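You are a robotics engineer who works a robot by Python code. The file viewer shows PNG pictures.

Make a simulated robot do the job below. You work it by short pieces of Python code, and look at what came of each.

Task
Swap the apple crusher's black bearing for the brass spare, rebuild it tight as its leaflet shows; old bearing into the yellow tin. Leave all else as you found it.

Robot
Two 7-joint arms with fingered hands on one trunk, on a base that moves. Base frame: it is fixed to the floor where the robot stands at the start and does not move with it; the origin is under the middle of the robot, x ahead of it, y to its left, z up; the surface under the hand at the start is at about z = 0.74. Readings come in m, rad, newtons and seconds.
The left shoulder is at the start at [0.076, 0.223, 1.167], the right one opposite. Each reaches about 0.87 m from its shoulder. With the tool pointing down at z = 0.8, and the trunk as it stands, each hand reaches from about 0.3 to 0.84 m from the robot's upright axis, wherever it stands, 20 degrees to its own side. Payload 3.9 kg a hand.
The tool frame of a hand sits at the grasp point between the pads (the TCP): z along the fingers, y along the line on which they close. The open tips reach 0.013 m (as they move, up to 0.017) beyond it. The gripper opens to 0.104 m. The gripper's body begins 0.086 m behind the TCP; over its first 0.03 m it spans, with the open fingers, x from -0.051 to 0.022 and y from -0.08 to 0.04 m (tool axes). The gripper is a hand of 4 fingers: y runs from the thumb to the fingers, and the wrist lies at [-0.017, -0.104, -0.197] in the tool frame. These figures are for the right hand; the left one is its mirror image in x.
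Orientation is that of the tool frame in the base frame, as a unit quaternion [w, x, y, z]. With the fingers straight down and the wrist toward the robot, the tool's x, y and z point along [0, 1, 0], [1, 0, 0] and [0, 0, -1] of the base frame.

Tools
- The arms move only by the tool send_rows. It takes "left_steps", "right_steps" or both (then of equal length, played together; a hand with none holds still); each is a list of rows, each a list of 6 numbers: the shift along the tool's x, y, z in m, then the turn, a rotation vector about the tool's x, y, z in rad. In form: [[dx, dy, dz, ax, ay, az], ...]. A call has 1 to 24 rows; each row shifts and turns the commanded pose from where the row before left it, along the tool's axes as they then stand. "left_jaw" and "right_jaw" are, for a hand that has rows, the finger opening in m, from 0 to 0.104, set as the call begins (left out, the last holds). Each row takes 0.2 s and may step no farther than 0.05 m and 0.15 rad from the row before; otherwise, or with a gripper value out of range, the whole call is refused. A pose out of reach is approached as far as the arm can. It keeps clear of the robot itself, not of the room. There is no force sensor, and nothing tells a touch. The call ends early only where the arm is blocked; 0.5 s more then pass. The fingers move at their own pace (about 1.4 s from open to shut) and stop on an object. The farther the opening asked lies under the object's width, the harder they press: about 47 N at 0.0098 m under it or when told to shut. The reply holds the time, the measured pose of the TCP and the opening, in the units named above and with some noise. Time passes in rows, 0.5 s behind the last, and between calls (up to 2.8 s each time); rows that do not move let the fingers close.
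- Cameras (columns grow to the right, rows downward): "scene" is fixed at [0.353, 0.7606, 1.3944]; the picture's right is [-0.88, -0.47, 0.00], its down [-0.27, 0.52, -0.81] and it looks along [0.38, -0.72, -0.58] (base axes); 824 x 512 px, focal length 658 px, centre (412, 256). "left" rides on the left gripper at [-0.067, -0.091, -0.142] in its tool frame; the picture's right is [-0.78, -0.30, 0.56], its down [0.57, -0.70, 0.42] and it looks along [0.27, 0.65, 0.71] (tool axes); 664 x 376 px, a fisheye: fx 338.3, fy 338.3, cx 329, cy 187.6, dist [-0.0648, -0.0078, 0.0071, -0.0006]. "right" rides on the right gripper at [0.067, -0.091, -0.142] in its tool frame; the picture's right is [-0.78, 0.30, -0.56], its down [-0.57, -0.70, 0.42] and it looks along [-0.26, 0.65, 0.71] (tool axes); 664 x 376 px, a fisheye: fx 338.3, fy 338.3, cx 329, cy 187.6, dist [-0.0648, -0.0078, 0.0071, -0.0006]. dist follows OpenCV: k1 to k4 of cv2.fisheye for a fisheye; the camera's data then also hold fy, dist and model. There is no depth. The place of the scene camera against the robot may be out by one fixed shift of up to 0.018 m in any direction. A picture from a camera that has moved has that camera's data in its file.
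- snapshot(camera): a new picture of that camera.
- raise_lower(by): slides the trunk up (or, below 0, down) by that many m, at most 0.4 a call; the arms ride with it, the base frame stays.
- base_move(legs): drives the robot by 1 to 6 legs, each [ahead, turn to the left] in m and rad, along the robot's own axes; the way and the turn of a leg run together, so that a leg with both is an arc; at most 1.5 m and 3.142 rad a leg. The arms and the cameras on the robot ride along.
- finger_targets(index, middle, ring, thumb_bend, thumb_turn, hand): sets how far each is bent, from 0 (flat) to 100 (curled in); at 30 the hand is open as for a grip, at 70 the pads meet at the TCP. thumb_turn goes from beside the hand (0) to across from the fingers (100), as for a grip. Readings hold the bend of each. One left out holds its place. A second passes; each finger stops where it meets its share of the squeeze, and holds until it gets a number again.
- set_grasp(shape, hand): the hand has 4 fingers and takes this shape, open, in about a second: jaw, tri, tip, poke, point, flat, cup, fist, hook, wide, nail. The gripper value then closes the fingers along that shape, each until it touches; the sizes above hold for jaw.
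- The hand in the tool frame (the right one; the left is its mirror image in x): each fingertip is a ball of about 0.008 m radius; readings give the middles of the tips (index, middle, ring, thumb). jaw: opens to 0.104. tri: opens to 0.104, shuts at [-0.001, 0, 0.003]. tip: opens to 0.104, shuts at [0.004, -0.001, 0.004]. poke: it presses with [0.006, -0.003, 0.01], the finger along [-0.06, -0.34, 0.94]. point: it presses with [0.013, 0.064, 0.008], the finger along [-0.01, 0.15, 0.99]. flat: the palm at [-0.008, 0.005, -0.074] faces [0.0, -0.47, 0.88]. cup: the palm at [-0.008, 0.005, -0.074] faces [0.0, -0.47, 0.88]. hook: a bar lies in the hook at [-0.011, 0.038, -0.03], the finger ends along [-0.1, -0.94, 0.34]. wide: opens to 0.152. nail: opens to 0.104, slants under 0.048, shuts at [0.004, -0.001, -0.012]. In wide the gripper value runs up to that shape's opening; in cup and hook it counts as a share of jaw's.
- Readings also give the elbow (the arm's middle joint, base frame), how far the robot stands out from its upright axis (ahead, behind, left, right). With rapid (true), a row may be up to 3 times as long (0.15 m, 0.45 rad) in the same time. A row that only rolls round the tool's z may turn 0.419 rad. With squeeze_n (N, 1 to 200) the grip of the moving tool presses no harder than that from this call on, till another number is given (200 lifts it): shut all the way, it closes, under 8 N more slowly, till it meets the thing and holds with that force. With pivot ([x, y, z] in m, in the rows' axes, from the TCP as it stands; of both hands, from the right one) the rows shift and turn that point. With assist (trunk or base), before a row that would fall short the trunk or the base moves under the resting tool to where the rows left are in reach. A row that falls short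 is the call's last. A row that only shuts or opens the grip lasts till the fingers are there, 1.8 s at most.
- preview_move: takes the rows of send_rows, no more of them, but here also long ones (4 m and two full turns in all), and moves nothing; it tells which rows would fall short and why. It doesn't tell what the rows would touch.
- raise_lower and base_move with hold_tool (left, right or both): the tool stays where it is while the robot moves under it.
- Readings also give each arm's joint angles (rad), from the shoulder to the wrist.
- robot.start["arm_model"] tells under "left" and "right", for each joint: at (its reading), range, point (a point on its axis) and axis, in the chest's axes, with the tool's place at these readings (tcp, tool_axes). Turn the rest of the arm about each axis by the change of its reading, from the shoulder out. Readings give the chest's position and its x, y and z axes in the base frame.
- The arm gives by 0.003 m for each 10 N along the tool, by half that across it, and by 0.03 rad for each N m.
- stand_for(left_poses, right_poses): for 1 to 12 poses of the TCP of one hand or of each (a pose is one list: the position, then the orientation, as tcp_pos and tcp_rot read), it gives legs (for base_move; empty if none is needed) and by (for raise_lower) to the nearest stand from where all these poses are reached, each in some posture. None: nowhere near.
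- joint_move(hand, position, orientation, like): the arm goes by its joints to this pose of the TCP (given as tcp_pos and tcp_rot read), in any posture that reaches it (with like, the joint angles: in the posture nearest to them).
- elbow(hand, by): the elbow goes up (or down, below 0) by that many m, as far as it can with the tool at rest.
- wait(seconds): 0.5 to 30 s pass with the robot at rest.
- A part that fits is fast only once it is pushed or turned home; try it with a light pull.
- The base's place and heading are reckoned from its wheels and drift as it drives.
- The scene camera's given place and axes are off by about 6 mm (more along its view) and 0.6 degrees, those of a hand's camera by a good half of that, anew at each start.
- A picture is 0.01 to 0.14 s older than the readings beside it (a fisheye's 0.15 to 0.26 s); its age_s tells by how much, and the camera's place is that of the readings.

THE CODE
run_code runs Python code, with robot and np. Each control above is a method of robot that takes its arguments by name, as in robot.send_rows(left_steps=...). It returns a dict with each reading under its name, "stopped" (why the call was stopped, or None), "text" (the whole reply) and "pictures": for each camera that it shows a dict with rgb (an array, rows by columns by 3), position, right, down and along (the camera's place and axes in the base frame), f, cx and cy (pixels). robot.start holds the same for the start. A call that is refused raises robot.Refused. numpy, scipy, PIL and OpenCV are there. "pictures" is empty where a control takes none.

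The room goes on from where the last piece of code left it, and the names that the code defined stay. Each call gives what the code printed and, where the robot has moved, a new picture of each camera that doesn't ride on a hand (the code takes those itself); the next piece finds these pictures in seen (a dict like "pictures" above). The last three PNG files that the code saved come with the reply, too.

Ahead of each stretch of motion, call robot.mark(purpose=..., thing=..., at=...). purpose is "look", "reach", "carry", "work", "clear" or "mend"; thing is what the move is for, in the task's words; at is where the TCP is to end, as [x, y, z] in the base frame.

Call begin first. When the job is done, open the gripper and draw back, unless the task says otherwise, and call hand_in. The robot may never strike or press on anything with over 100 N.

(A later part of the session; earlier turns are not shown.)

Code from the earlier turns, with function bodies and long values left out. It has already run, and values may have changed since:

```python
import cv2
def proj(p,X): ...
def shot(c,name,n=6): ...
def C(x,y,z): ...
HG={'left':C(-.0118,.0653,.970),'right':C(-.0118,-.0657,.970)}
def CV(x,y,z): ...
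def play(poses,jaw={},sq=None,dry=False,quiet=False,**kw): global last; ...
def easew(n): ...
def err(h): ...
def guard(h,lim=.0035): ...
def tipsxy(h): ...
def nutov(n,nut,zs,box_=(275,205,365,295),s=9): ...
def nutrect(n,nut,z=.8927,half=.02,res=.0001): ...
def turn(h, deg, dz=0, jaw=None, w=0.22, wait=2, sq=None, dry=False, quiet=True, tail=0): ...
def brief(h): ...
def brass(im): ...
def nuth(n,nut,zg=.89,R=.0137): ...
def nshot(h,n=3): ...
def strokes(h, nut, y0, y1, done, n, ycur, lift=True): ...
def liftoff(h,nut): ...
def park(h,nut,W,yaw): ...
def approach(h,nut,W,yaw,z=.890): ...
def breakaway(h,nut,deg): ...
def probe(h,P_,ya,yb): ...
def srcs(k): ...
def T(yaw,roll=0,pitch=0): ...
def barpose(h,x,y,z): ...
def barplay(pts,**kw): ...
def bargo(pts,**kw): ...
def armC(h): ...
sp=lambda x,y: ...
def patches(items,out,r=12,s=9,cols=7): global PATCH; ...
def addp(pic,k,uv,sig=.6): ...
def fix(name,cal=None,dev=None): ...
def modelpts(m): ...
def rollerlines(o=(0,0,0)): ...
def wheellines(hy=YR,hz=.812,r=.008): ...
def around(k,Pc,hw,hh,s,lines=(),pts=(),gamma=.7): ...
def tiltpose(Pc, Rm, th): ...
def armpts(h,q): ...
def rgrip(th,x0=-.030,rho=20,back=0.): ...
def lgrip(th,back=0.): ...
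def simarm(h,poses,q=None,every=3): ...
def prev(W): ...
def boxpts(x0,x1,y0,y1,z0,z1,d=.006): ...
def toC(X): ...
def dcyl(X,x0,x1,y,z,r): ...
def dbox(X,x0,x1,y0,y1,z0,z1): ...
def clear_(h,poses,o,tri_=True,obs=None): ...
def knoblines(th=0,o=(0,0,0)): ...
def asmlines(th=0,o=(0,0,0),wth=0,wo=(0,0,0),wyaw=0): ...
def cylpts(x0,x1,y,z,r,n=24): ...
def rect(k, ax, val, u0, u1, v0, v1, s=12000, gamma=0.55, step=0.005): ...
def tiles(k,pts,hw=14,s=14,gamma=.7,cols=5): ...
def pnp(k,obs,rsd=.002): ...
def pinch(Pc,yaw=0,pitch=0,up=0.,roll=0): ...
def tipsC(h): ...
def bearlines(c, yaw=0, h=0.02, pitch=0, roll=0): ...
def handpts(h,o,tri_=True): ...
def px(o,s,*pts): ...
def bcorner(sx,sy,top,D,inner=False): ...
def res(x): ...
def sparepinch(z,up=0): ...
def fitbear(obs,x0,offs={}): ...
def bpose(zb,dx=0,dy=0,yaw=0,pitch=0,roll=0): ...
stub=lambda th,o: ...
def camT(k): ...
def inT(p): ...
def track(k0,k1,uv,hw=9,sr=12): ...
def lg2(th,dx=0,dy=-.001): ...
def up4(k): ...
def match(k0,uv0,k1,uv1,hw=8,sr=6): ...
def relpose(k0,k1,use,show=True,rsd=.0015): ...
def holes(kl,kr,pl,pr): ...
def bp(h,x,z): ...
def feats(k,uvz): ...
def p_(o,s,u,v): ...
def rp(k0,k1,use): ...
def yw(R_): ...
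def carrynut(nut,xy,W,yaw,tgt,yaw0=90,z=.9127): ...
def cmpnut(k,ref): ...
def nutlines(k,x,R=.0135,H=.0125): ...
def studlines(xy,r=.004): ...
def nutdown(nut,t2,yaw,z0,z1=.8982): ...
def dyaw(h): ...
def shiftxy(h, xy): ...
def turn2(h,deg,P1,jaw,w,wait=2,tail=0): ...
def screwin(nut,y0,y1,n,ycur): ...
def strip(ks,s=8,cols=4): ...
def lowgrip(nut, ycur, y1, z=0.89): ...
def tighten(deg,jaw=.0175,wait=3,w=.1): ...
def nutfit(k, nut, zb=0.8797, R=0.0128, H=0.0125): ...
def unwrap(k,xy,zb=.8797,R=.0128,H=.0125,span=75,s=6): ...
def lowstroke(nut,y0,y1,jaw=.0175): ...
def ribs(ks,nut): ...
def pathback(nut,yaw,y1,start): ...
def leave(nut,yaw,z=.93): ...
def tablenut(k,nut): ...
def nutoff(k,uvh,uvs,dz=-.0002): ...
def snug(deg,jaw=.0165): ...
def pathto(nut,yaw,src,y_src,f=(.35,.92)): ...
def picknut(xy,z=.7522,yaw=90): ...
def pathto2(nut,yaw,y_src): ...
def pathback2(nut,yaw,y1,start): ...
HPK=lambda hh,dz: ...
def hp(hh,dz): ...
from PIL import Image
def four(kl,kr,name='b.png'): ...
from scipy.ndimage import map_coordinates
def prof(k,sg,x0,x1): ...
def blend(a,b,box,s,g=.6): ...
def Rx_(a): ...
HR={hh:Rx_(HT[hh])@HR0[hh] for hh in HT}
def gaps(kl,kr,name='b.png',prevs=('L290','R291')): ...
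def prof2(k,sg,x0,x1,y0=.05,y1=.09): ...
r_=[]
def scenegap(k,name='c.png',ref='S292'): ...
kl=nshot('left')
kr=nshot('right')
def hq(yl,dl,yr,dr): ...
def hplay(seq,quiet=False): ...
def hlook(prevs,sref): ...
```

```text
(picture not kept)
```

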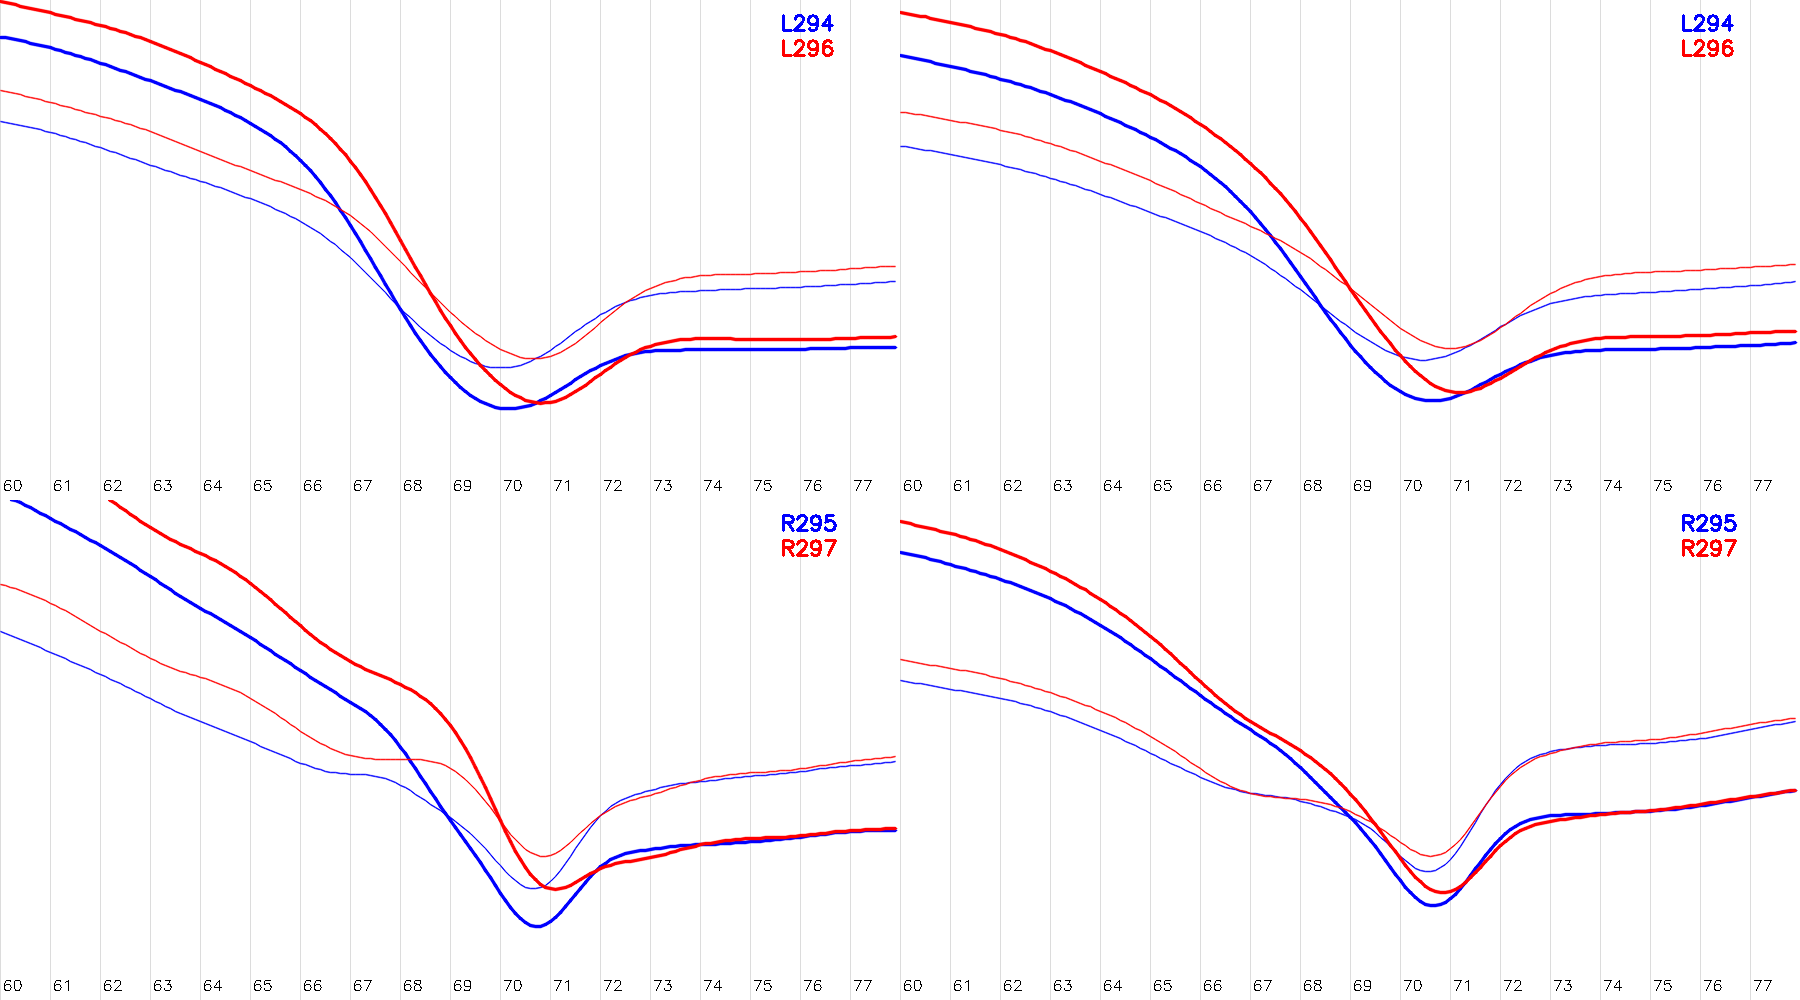

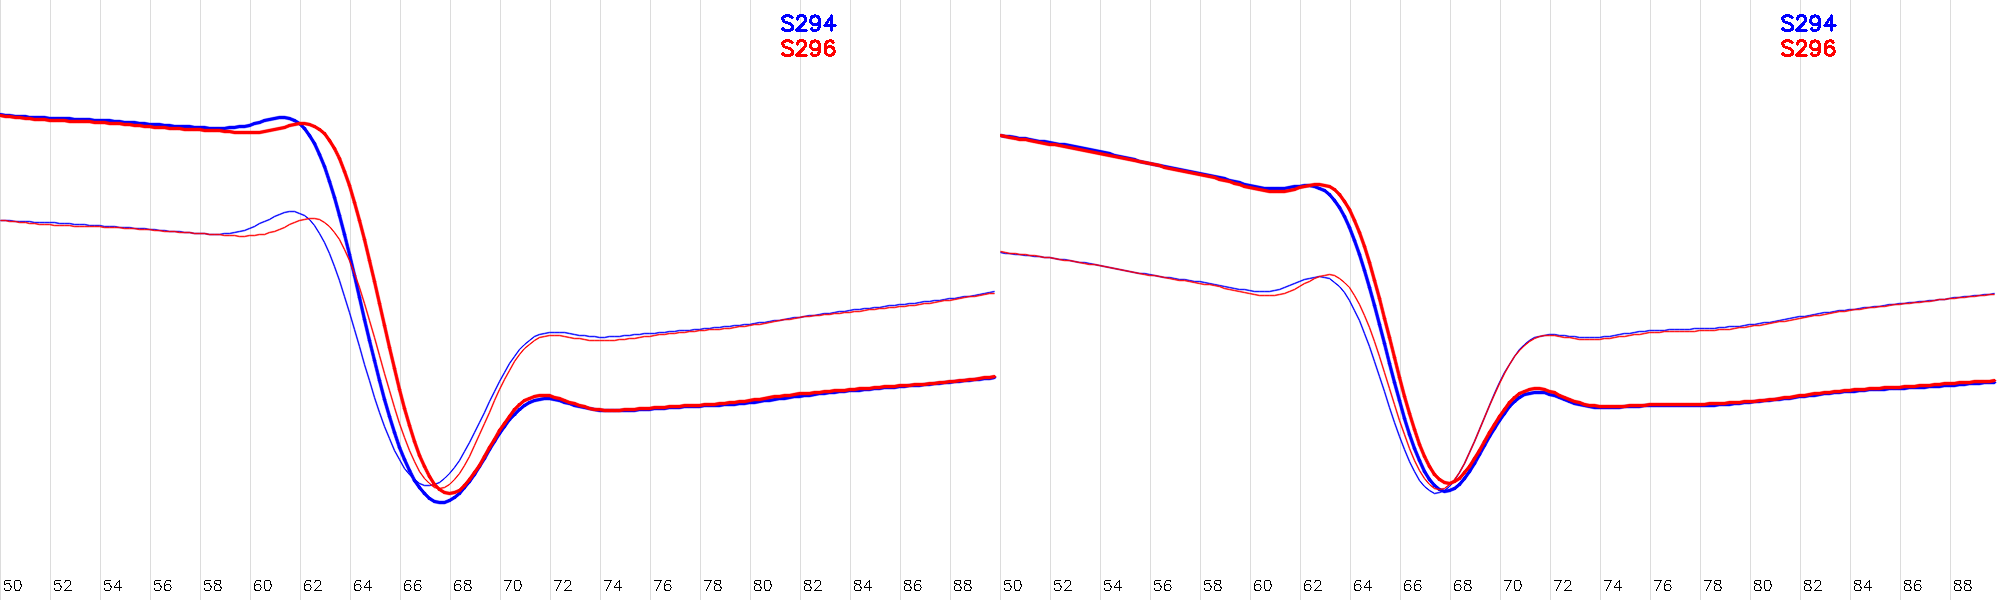

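```python
hplay([(-.0038,.029,-.005,.0266),(-.0038,.029,-.005,.0266),(-.0038,.029,-.005,.0266)])
hlook(('L296','R297'),'S296')
```

```text
left t 1090.9 C [-0.0124  0.0618  0.999 ] err [ 0.2 -1.1  0.4] fk [-1.  -1.1 -0.5] deg [ 0.11 -0.1  -0.38] [ 0.03 -0.12 -0.35] open 0.0026 [71.0, 70.0, 70.0, 65.0, 100.0] q [1.14, 0.738, -0.838, 1.541, 1.749, -1.351, -0.754] cz 1.1923
right t 1090.9 C [-0.0128 -0.0704  0.9966] err [1.1 0.6 0.1] fk [0.6 1.4 0.3] deg [ 0.05 -0.05  0.08] [ 0.13 -0.07  0.24] open 0.0015 [70.0, 70.0, 69.0, 68.0, 100.0] q [1.239, 1.094, -1.091, 1.742, 1.944, -1.087, -0.667] cz 1.1923
L298 R299 S298
at 1091 s; pictures: scene, a.png, b.png, c.png
```

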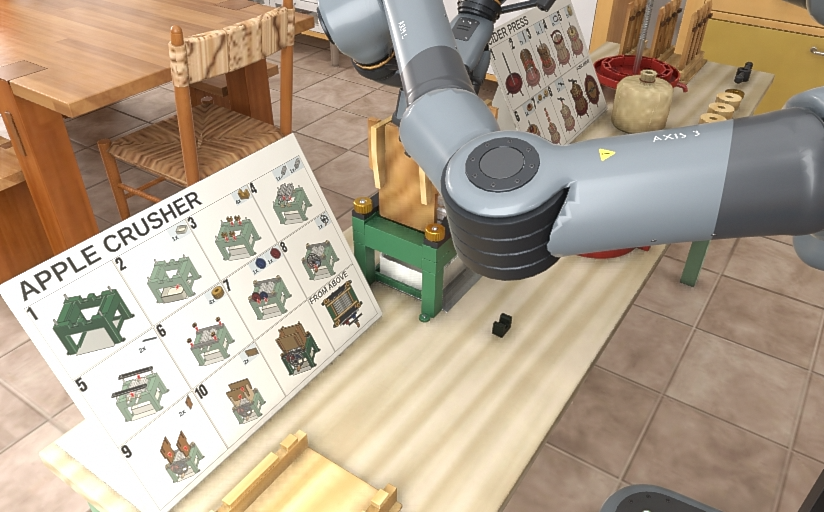

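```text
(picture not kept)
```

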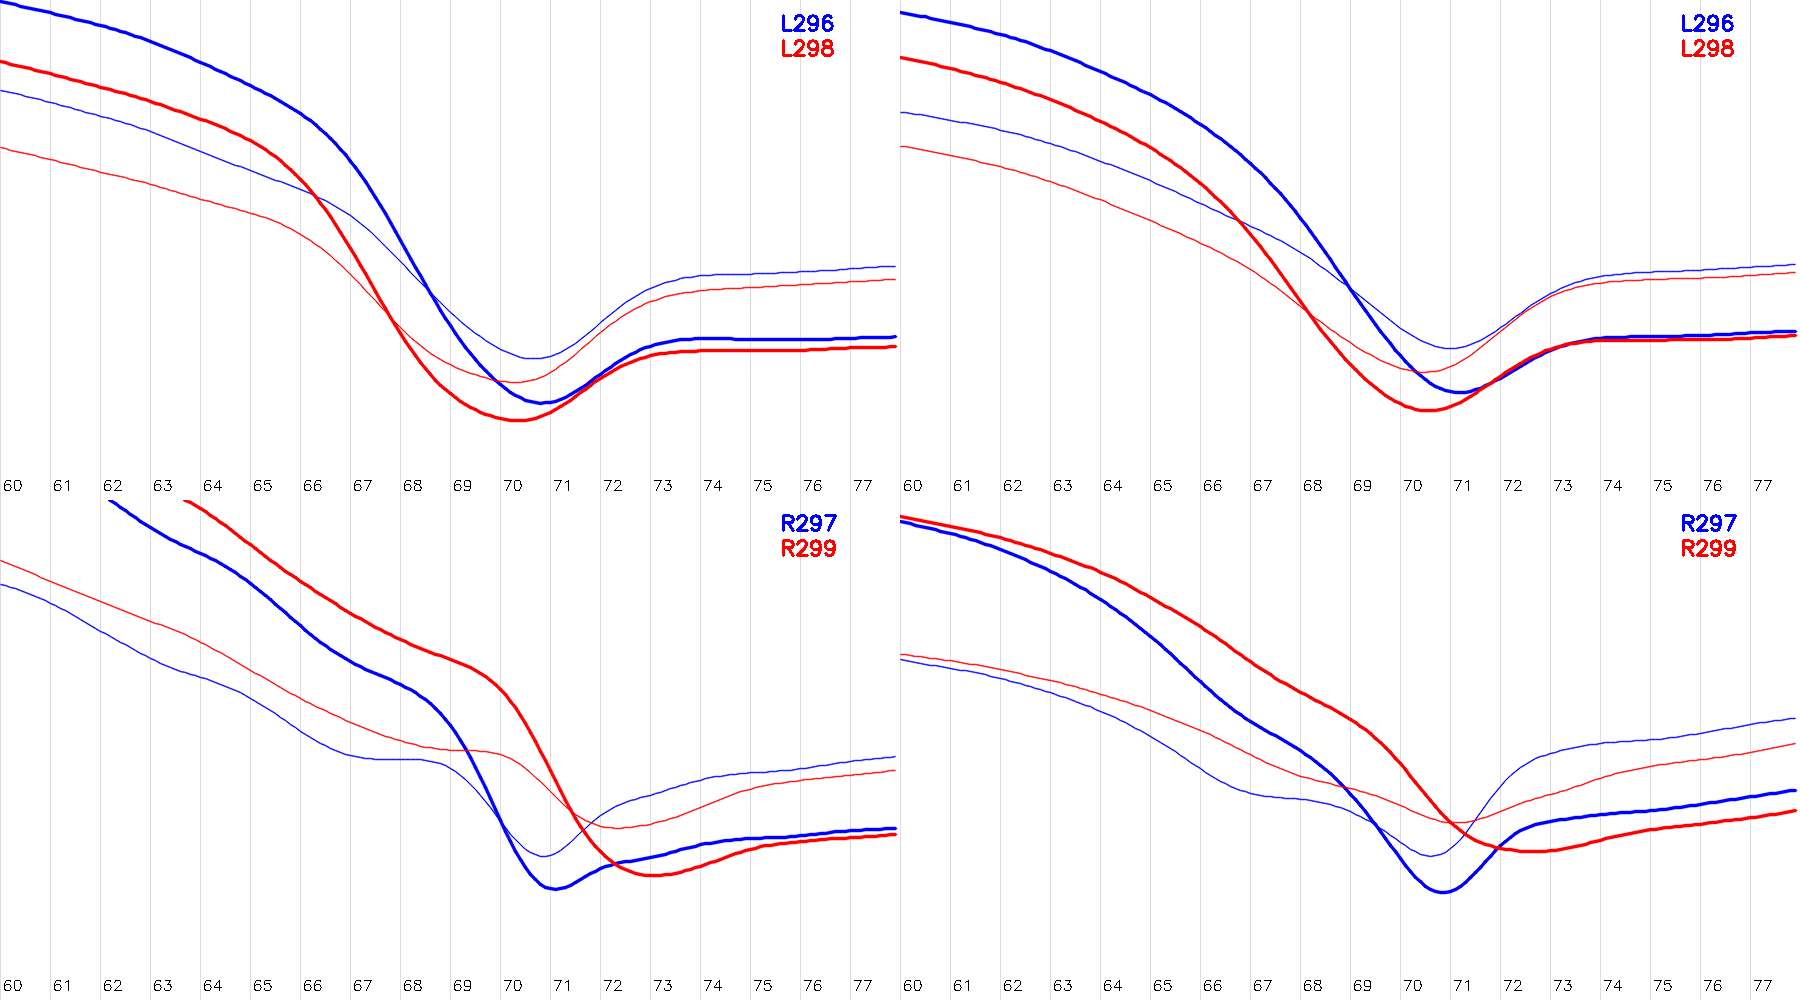

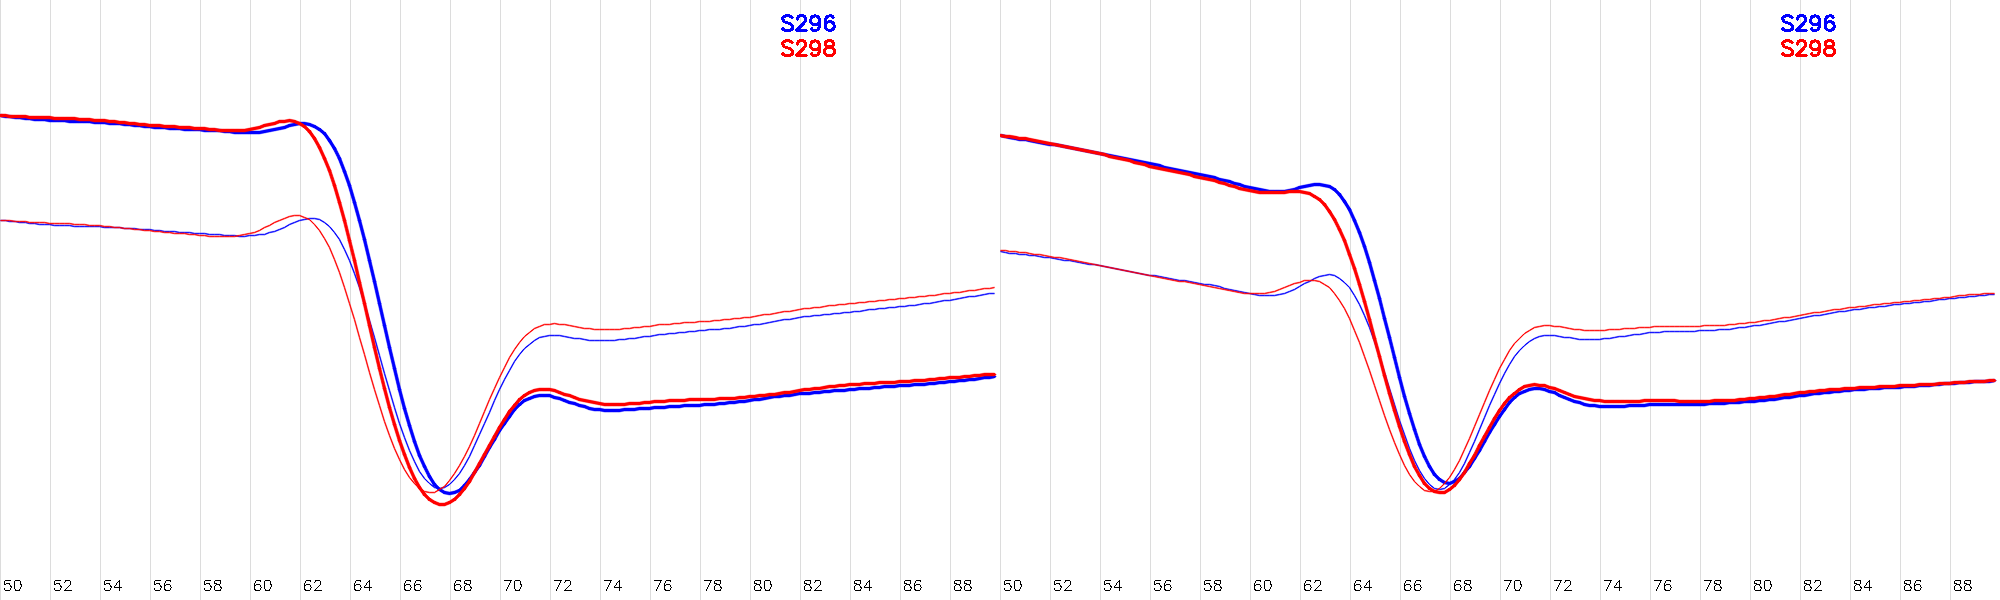

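```python
hplay([(-.0038,.0295,-.005,.0245),(-.0036,.030,-.0048,.0224),(-.0036,.030,-.0048,.0224),(-.0036,.030,-.0048,.0224)])
hlook(('L298','R299'),'S298')
```

```text
left t 1091.8 C [-0.0124  0.062   1.    ] err [-0.4 -1.3 -0.8] fk [-1.1 -0.7 -1.1] deg [ 0.11 -0.1  -0.38] [ 0.07 -0.19 -0.36] open 0.0025 [71.0, 70.0, 70.0, 65.0, 100.0] q [1.14, 0.74, -0.838, 1.543, 1.749, -1.351, -0.754] cz 1.1924
right t 1091.8 C [-0.0128 -0.0702  0.9924] err [1.4 1.  0.9] fk [0.1 1.2 1.1] deg [ 0.17 -0.05  0.31] [ 0.06 -0.04  0.21] open 0.0018 [70.0, 70.0, 69.0, 68.0, 100.0] q [1.234, 1.093, -1.094, 1.744, 1.939, -1.082, -0.667] cz 1.1924
L300 R301 S300
at 1092 s; pictures: scene, a.png, b.png, c.png
```

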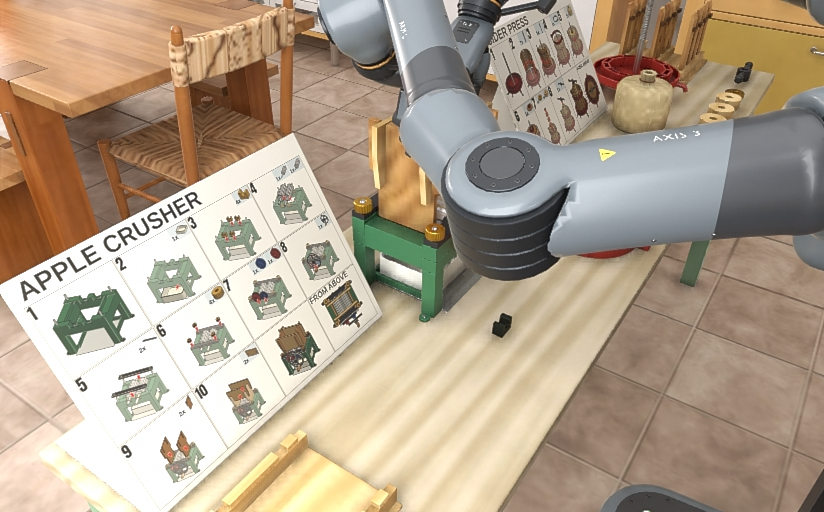

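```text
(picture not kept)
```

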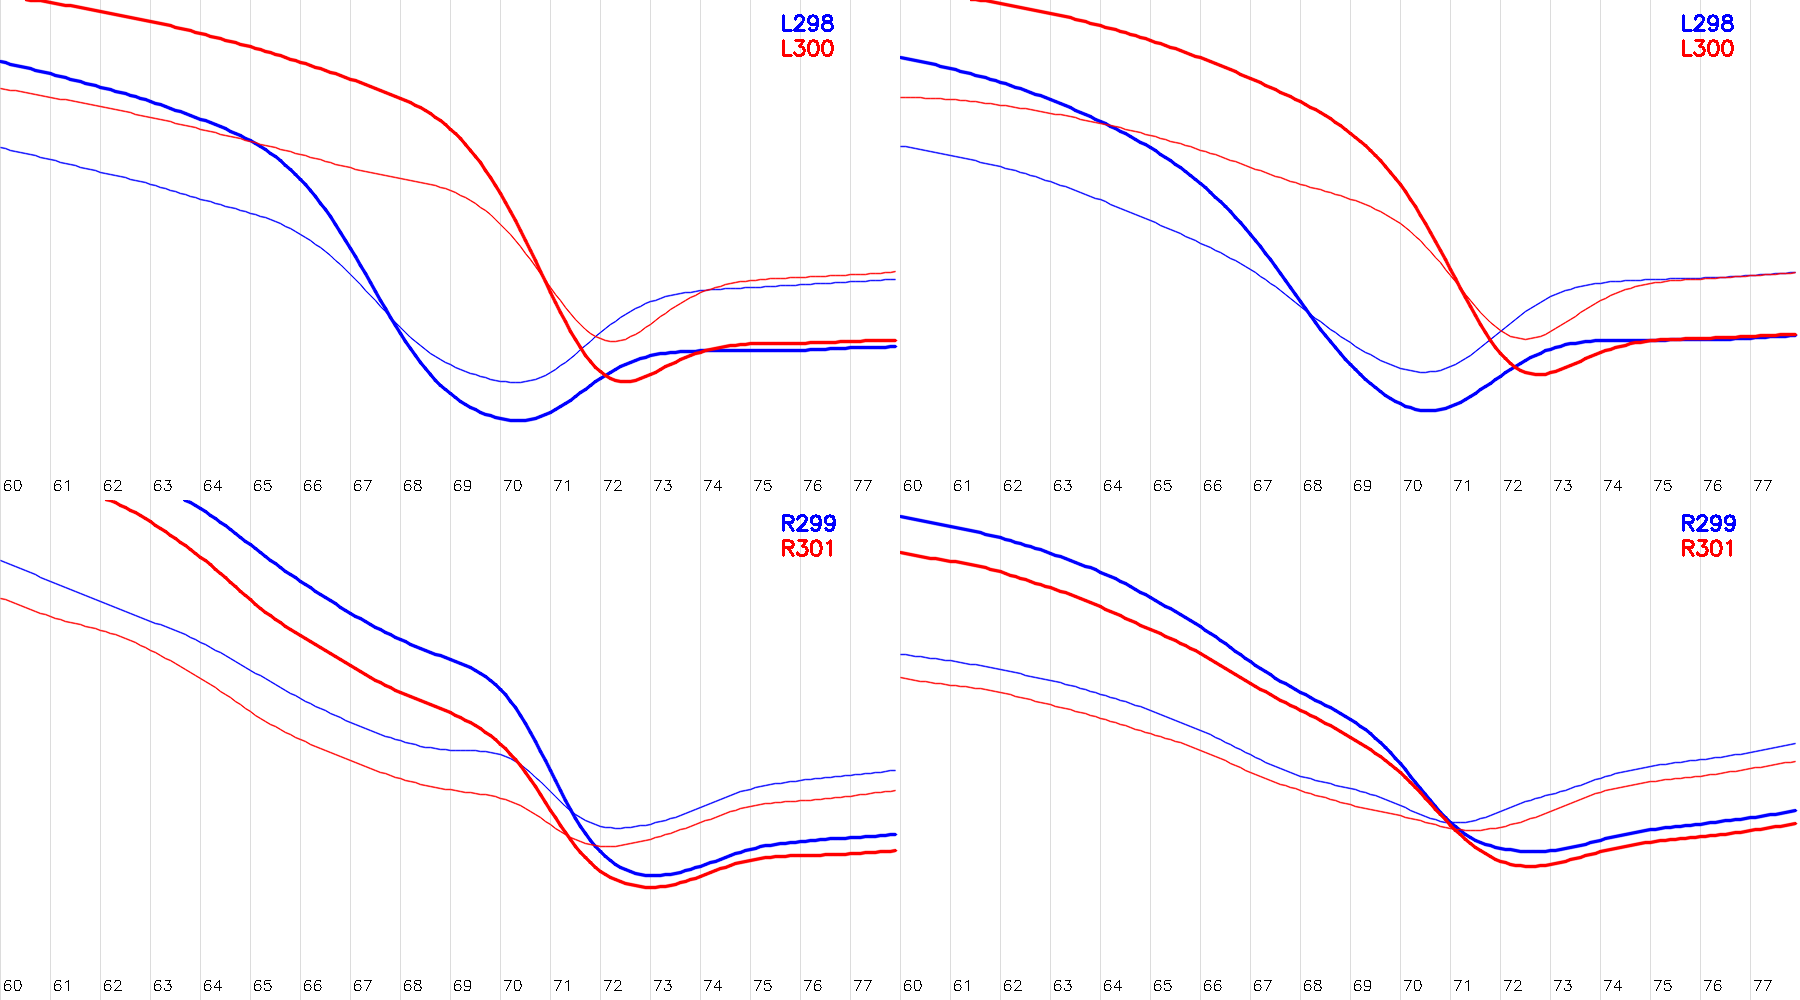

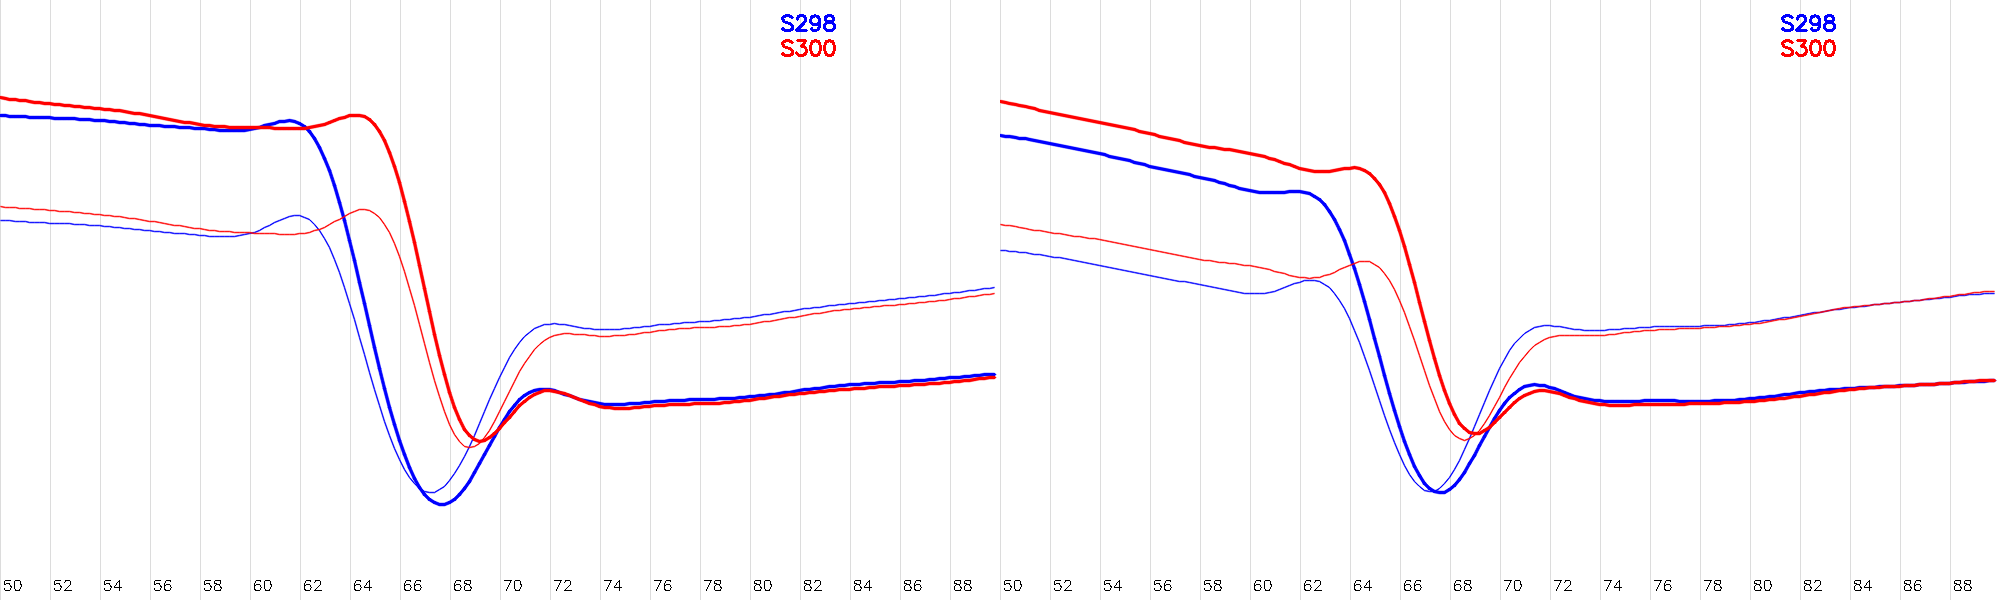

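```python
hplay([(-.0035,.0276,-.0047,.0211),(-.0033,.0250,-.0045,.0192),(-.0028,.0220,-.004,.0172),(-.0028,.0220,-.004,.0172),(-.0028,.0220,-.004,.0172)])
hlook(('L300','R301'),'S300')
```

```text
left t 1092.9 C [-0.0124  0.0628  0.992 ] err [-1.7 -2.7  4.8] fk [ 0.3 -2.4  4.7] deg [-0.15 -0.66 -0.38] [-0.11 -0.39 -0.41] open 0.0028 [71.0, 70.0, 70.0, 65.0, 100.0] q [1.136, 0.735, -0.838, 1.538, 1.744, -1.346, -0.761] cz 1.1929
right t 1092.9 C [-0.0128 -0.0694  0.9872] err [-1.2 -0.3  3.5] fk [0.8 0.4 3.7] deg [ 0.05 -0.05 -0.04] [ 0.07 -0.23  0.12] open 0.0015 [70.0, 70.0, 69.0, 68.0, 100.0] q [1.229, 1.091, -1.096, 1.744, 1.932, -1.075, -0.668] cz 1.1929
L302 R303 S302
at 1093 s; pictures: scene, a.png, b.png, c.png
```

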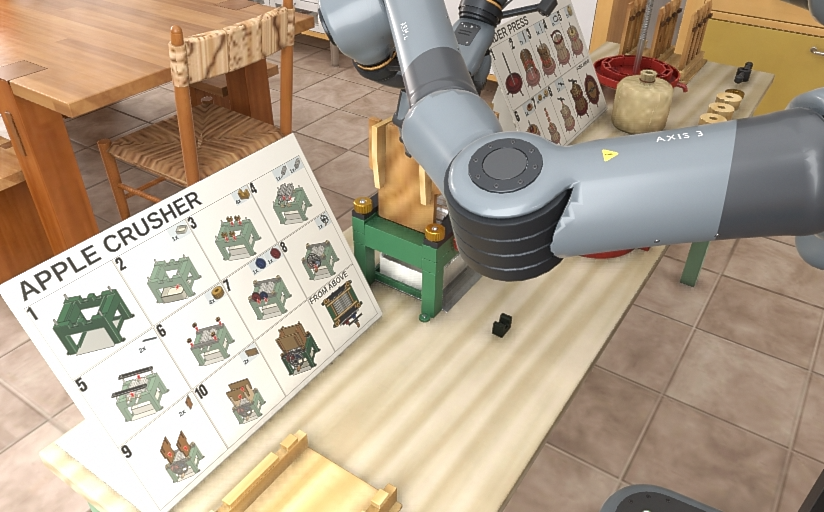

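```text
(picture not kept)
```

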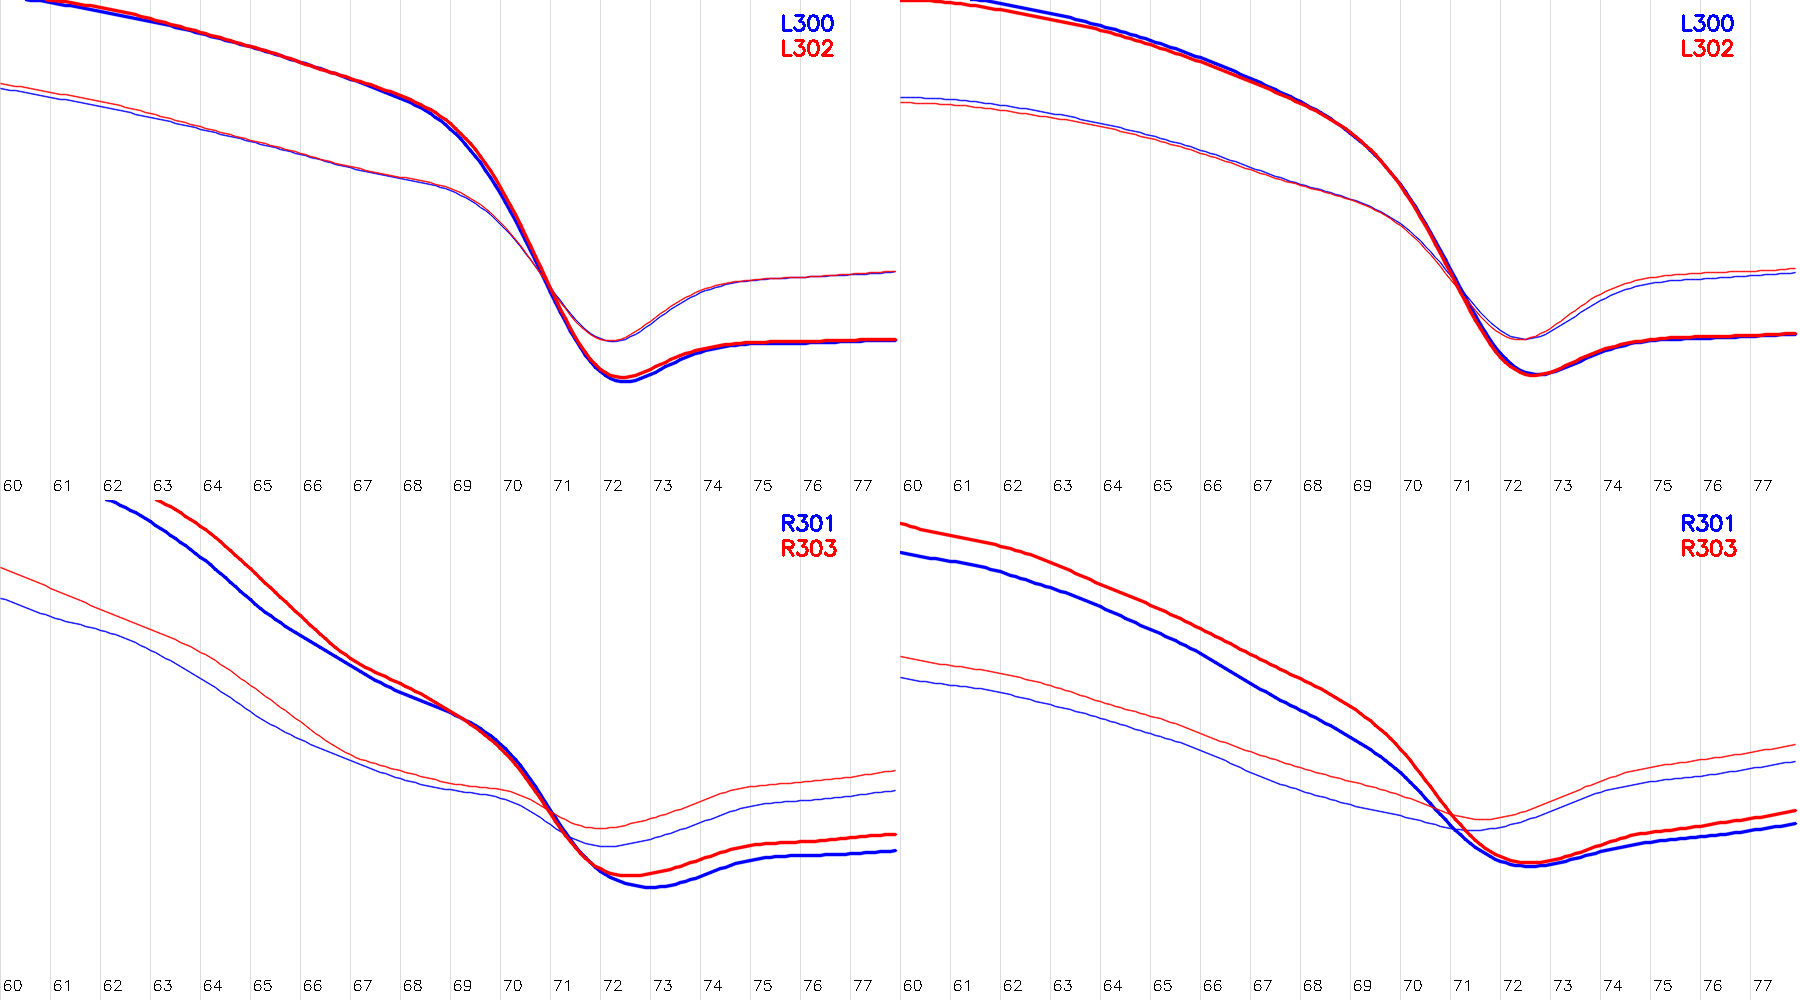

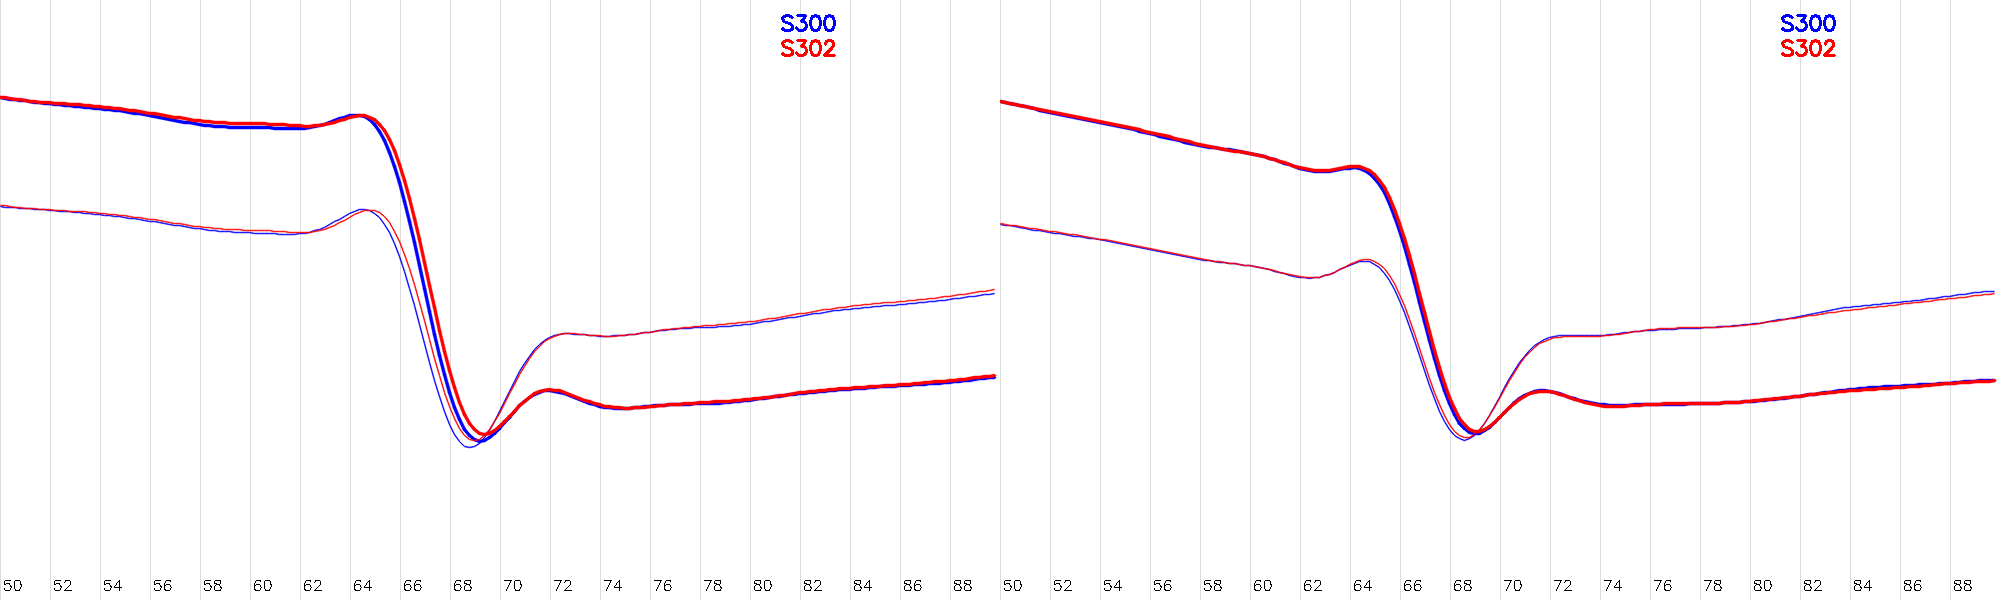

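```python
hplay([(-.003,.0275,-.0042,.0200),(-.0028,.0290,-.004,.0207),(-.0024,.0286,-.0036,.0207),(-.0024,.0283,-.0036,.0207),(-.0024,.0283,-.0036,.0207)])
hlook(('L302','R303'),'S302')
```

```text
left t 1094.0 C [-0.0124  0.0632  0.9983] err [-0.7 -2.9 -0.7] fk [-0.3 -1.8 -1. ] deg [-0.   -0.09 -0.38] [-0.17 -0.14 -0.32] open 0.0028 [71.0, 70.0, 70.0, 65.0, 100.0] q [1.148, 0.74, -0.826, 1.539, 1.756, -1.363, -0.75] cz 1.1828
right t 1094.0 C [-0.0128 -0.069   0.9907] err [-1.1  0.4 -0.4] fk [-0.9  1.5 -1.1] deg [ 0.17 -0.05  0.08] [0.16 0.01 0.06] open 0.0015 [70.0, 70.0, 69.0, 68.0, 100.0] q [1.241, 1.096, -1.089, 1.749, 1.943, -1.087, -0.656] cz 1.1828
L304 R305 S304
at 1094 s; pictures: scene, a.png, b.png, c.png
```

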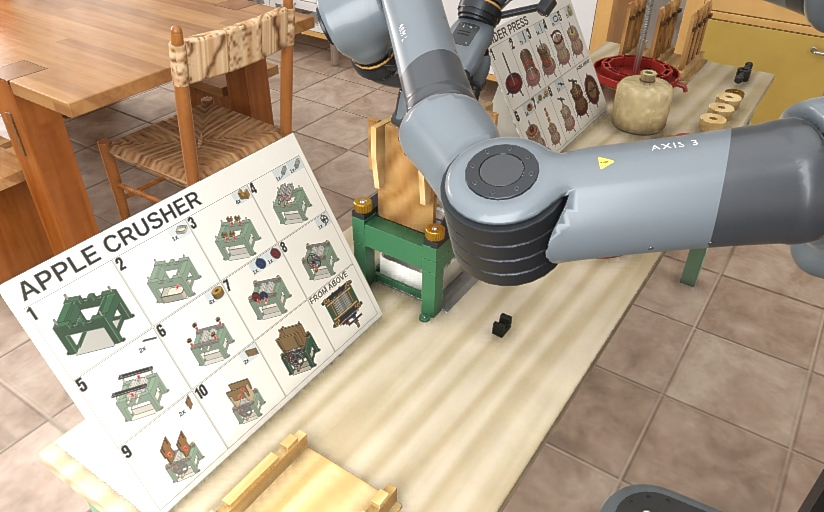

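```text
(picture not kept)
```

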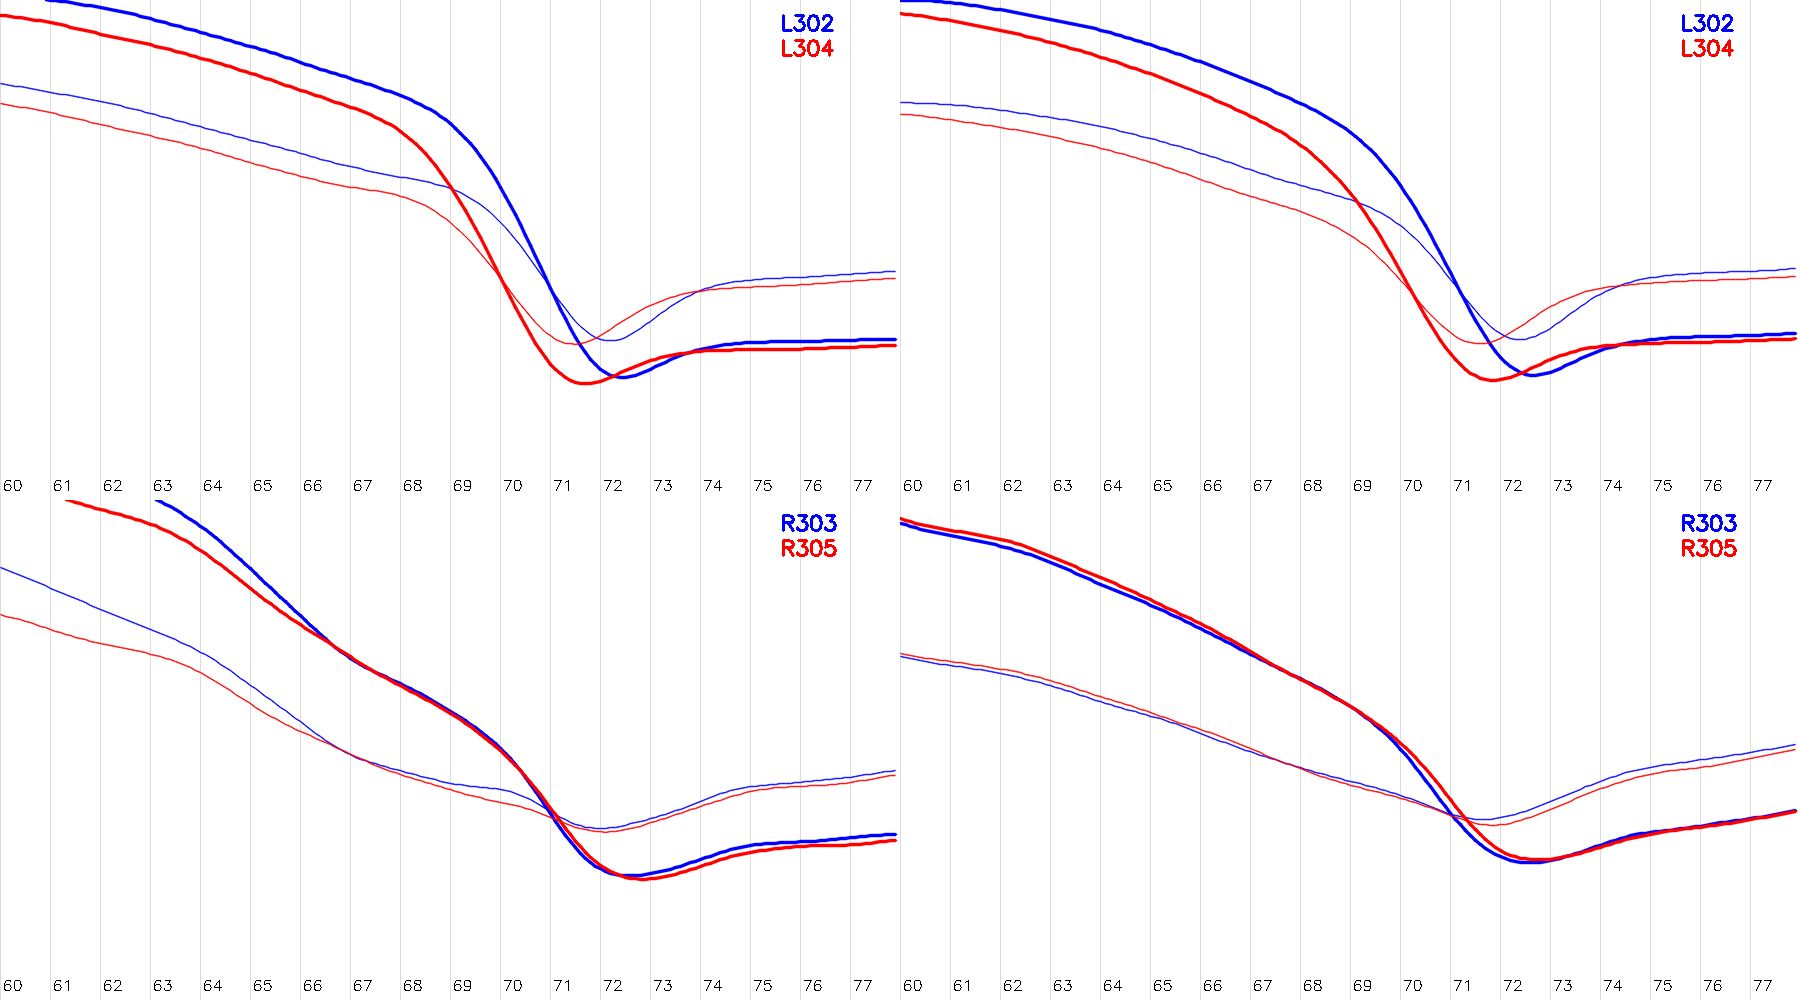

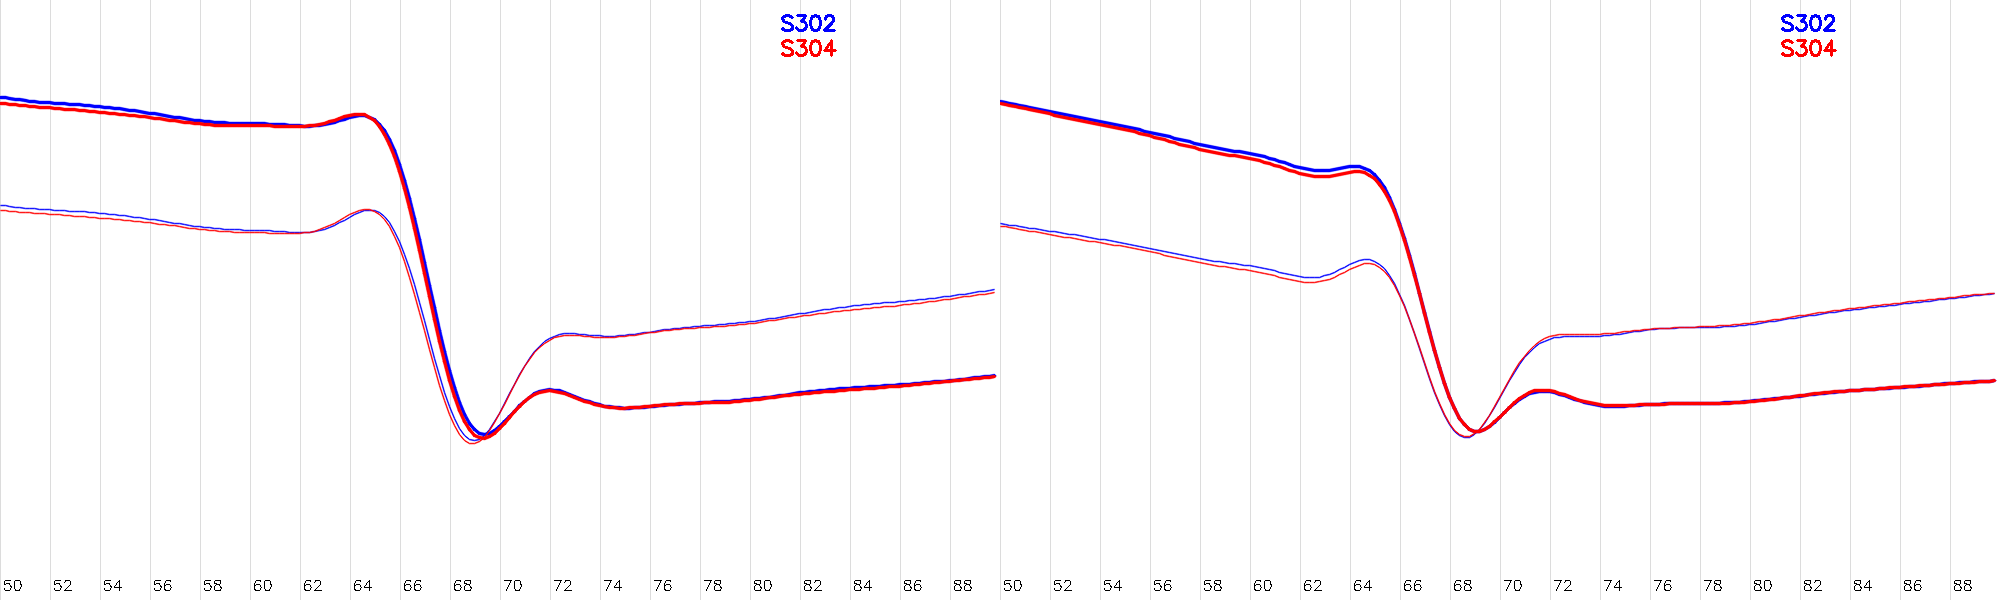

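```python
hplay([(-.0024,.0308,-.0036,.0210),(-.0024,.0308,-.0036,.0210),(-.0024,.0308,-.0036,.0210)])
hlook(('L304','R305'),'S304')
```

```text
left t 1094.7 C [-0.0124  0.0632  1.0008] err [-1.1 -2.9 -2.8] fk [-1.3 -1.4 -3.1] deg [-0.   -0.09 -0.38] [-0.03 -0.1  -0.34] open 0.003 [70.0, 70.0, 70.0, 65.0, 100.0] q [1.148, 0.742, -0.826, 1.543, 1.756, -1.365, -0.747] cz 1.1828
right t 1094.7 C [-0.0128 -0.069   0.991 ] err [-0.8  0.  -0.8] fk [-0.5  0.5 -1.3] deg [0.06 0.07 0.08] [ 0.12 -0.08  0.05] open 0.0015 [70.0, 70.0, 69.0, 68.0, 100.0] q [1.241, 1.098, -1.089, 1.749, 1.943, -1.087, -0.658] cz 1.1828
L306 R307 S306
at 1095 s; pictures: scene, a.png, b.png, c.png
```

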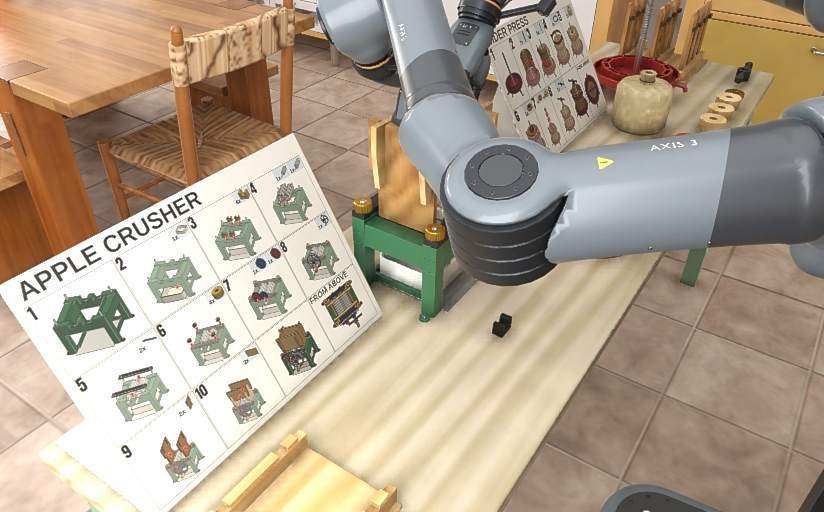

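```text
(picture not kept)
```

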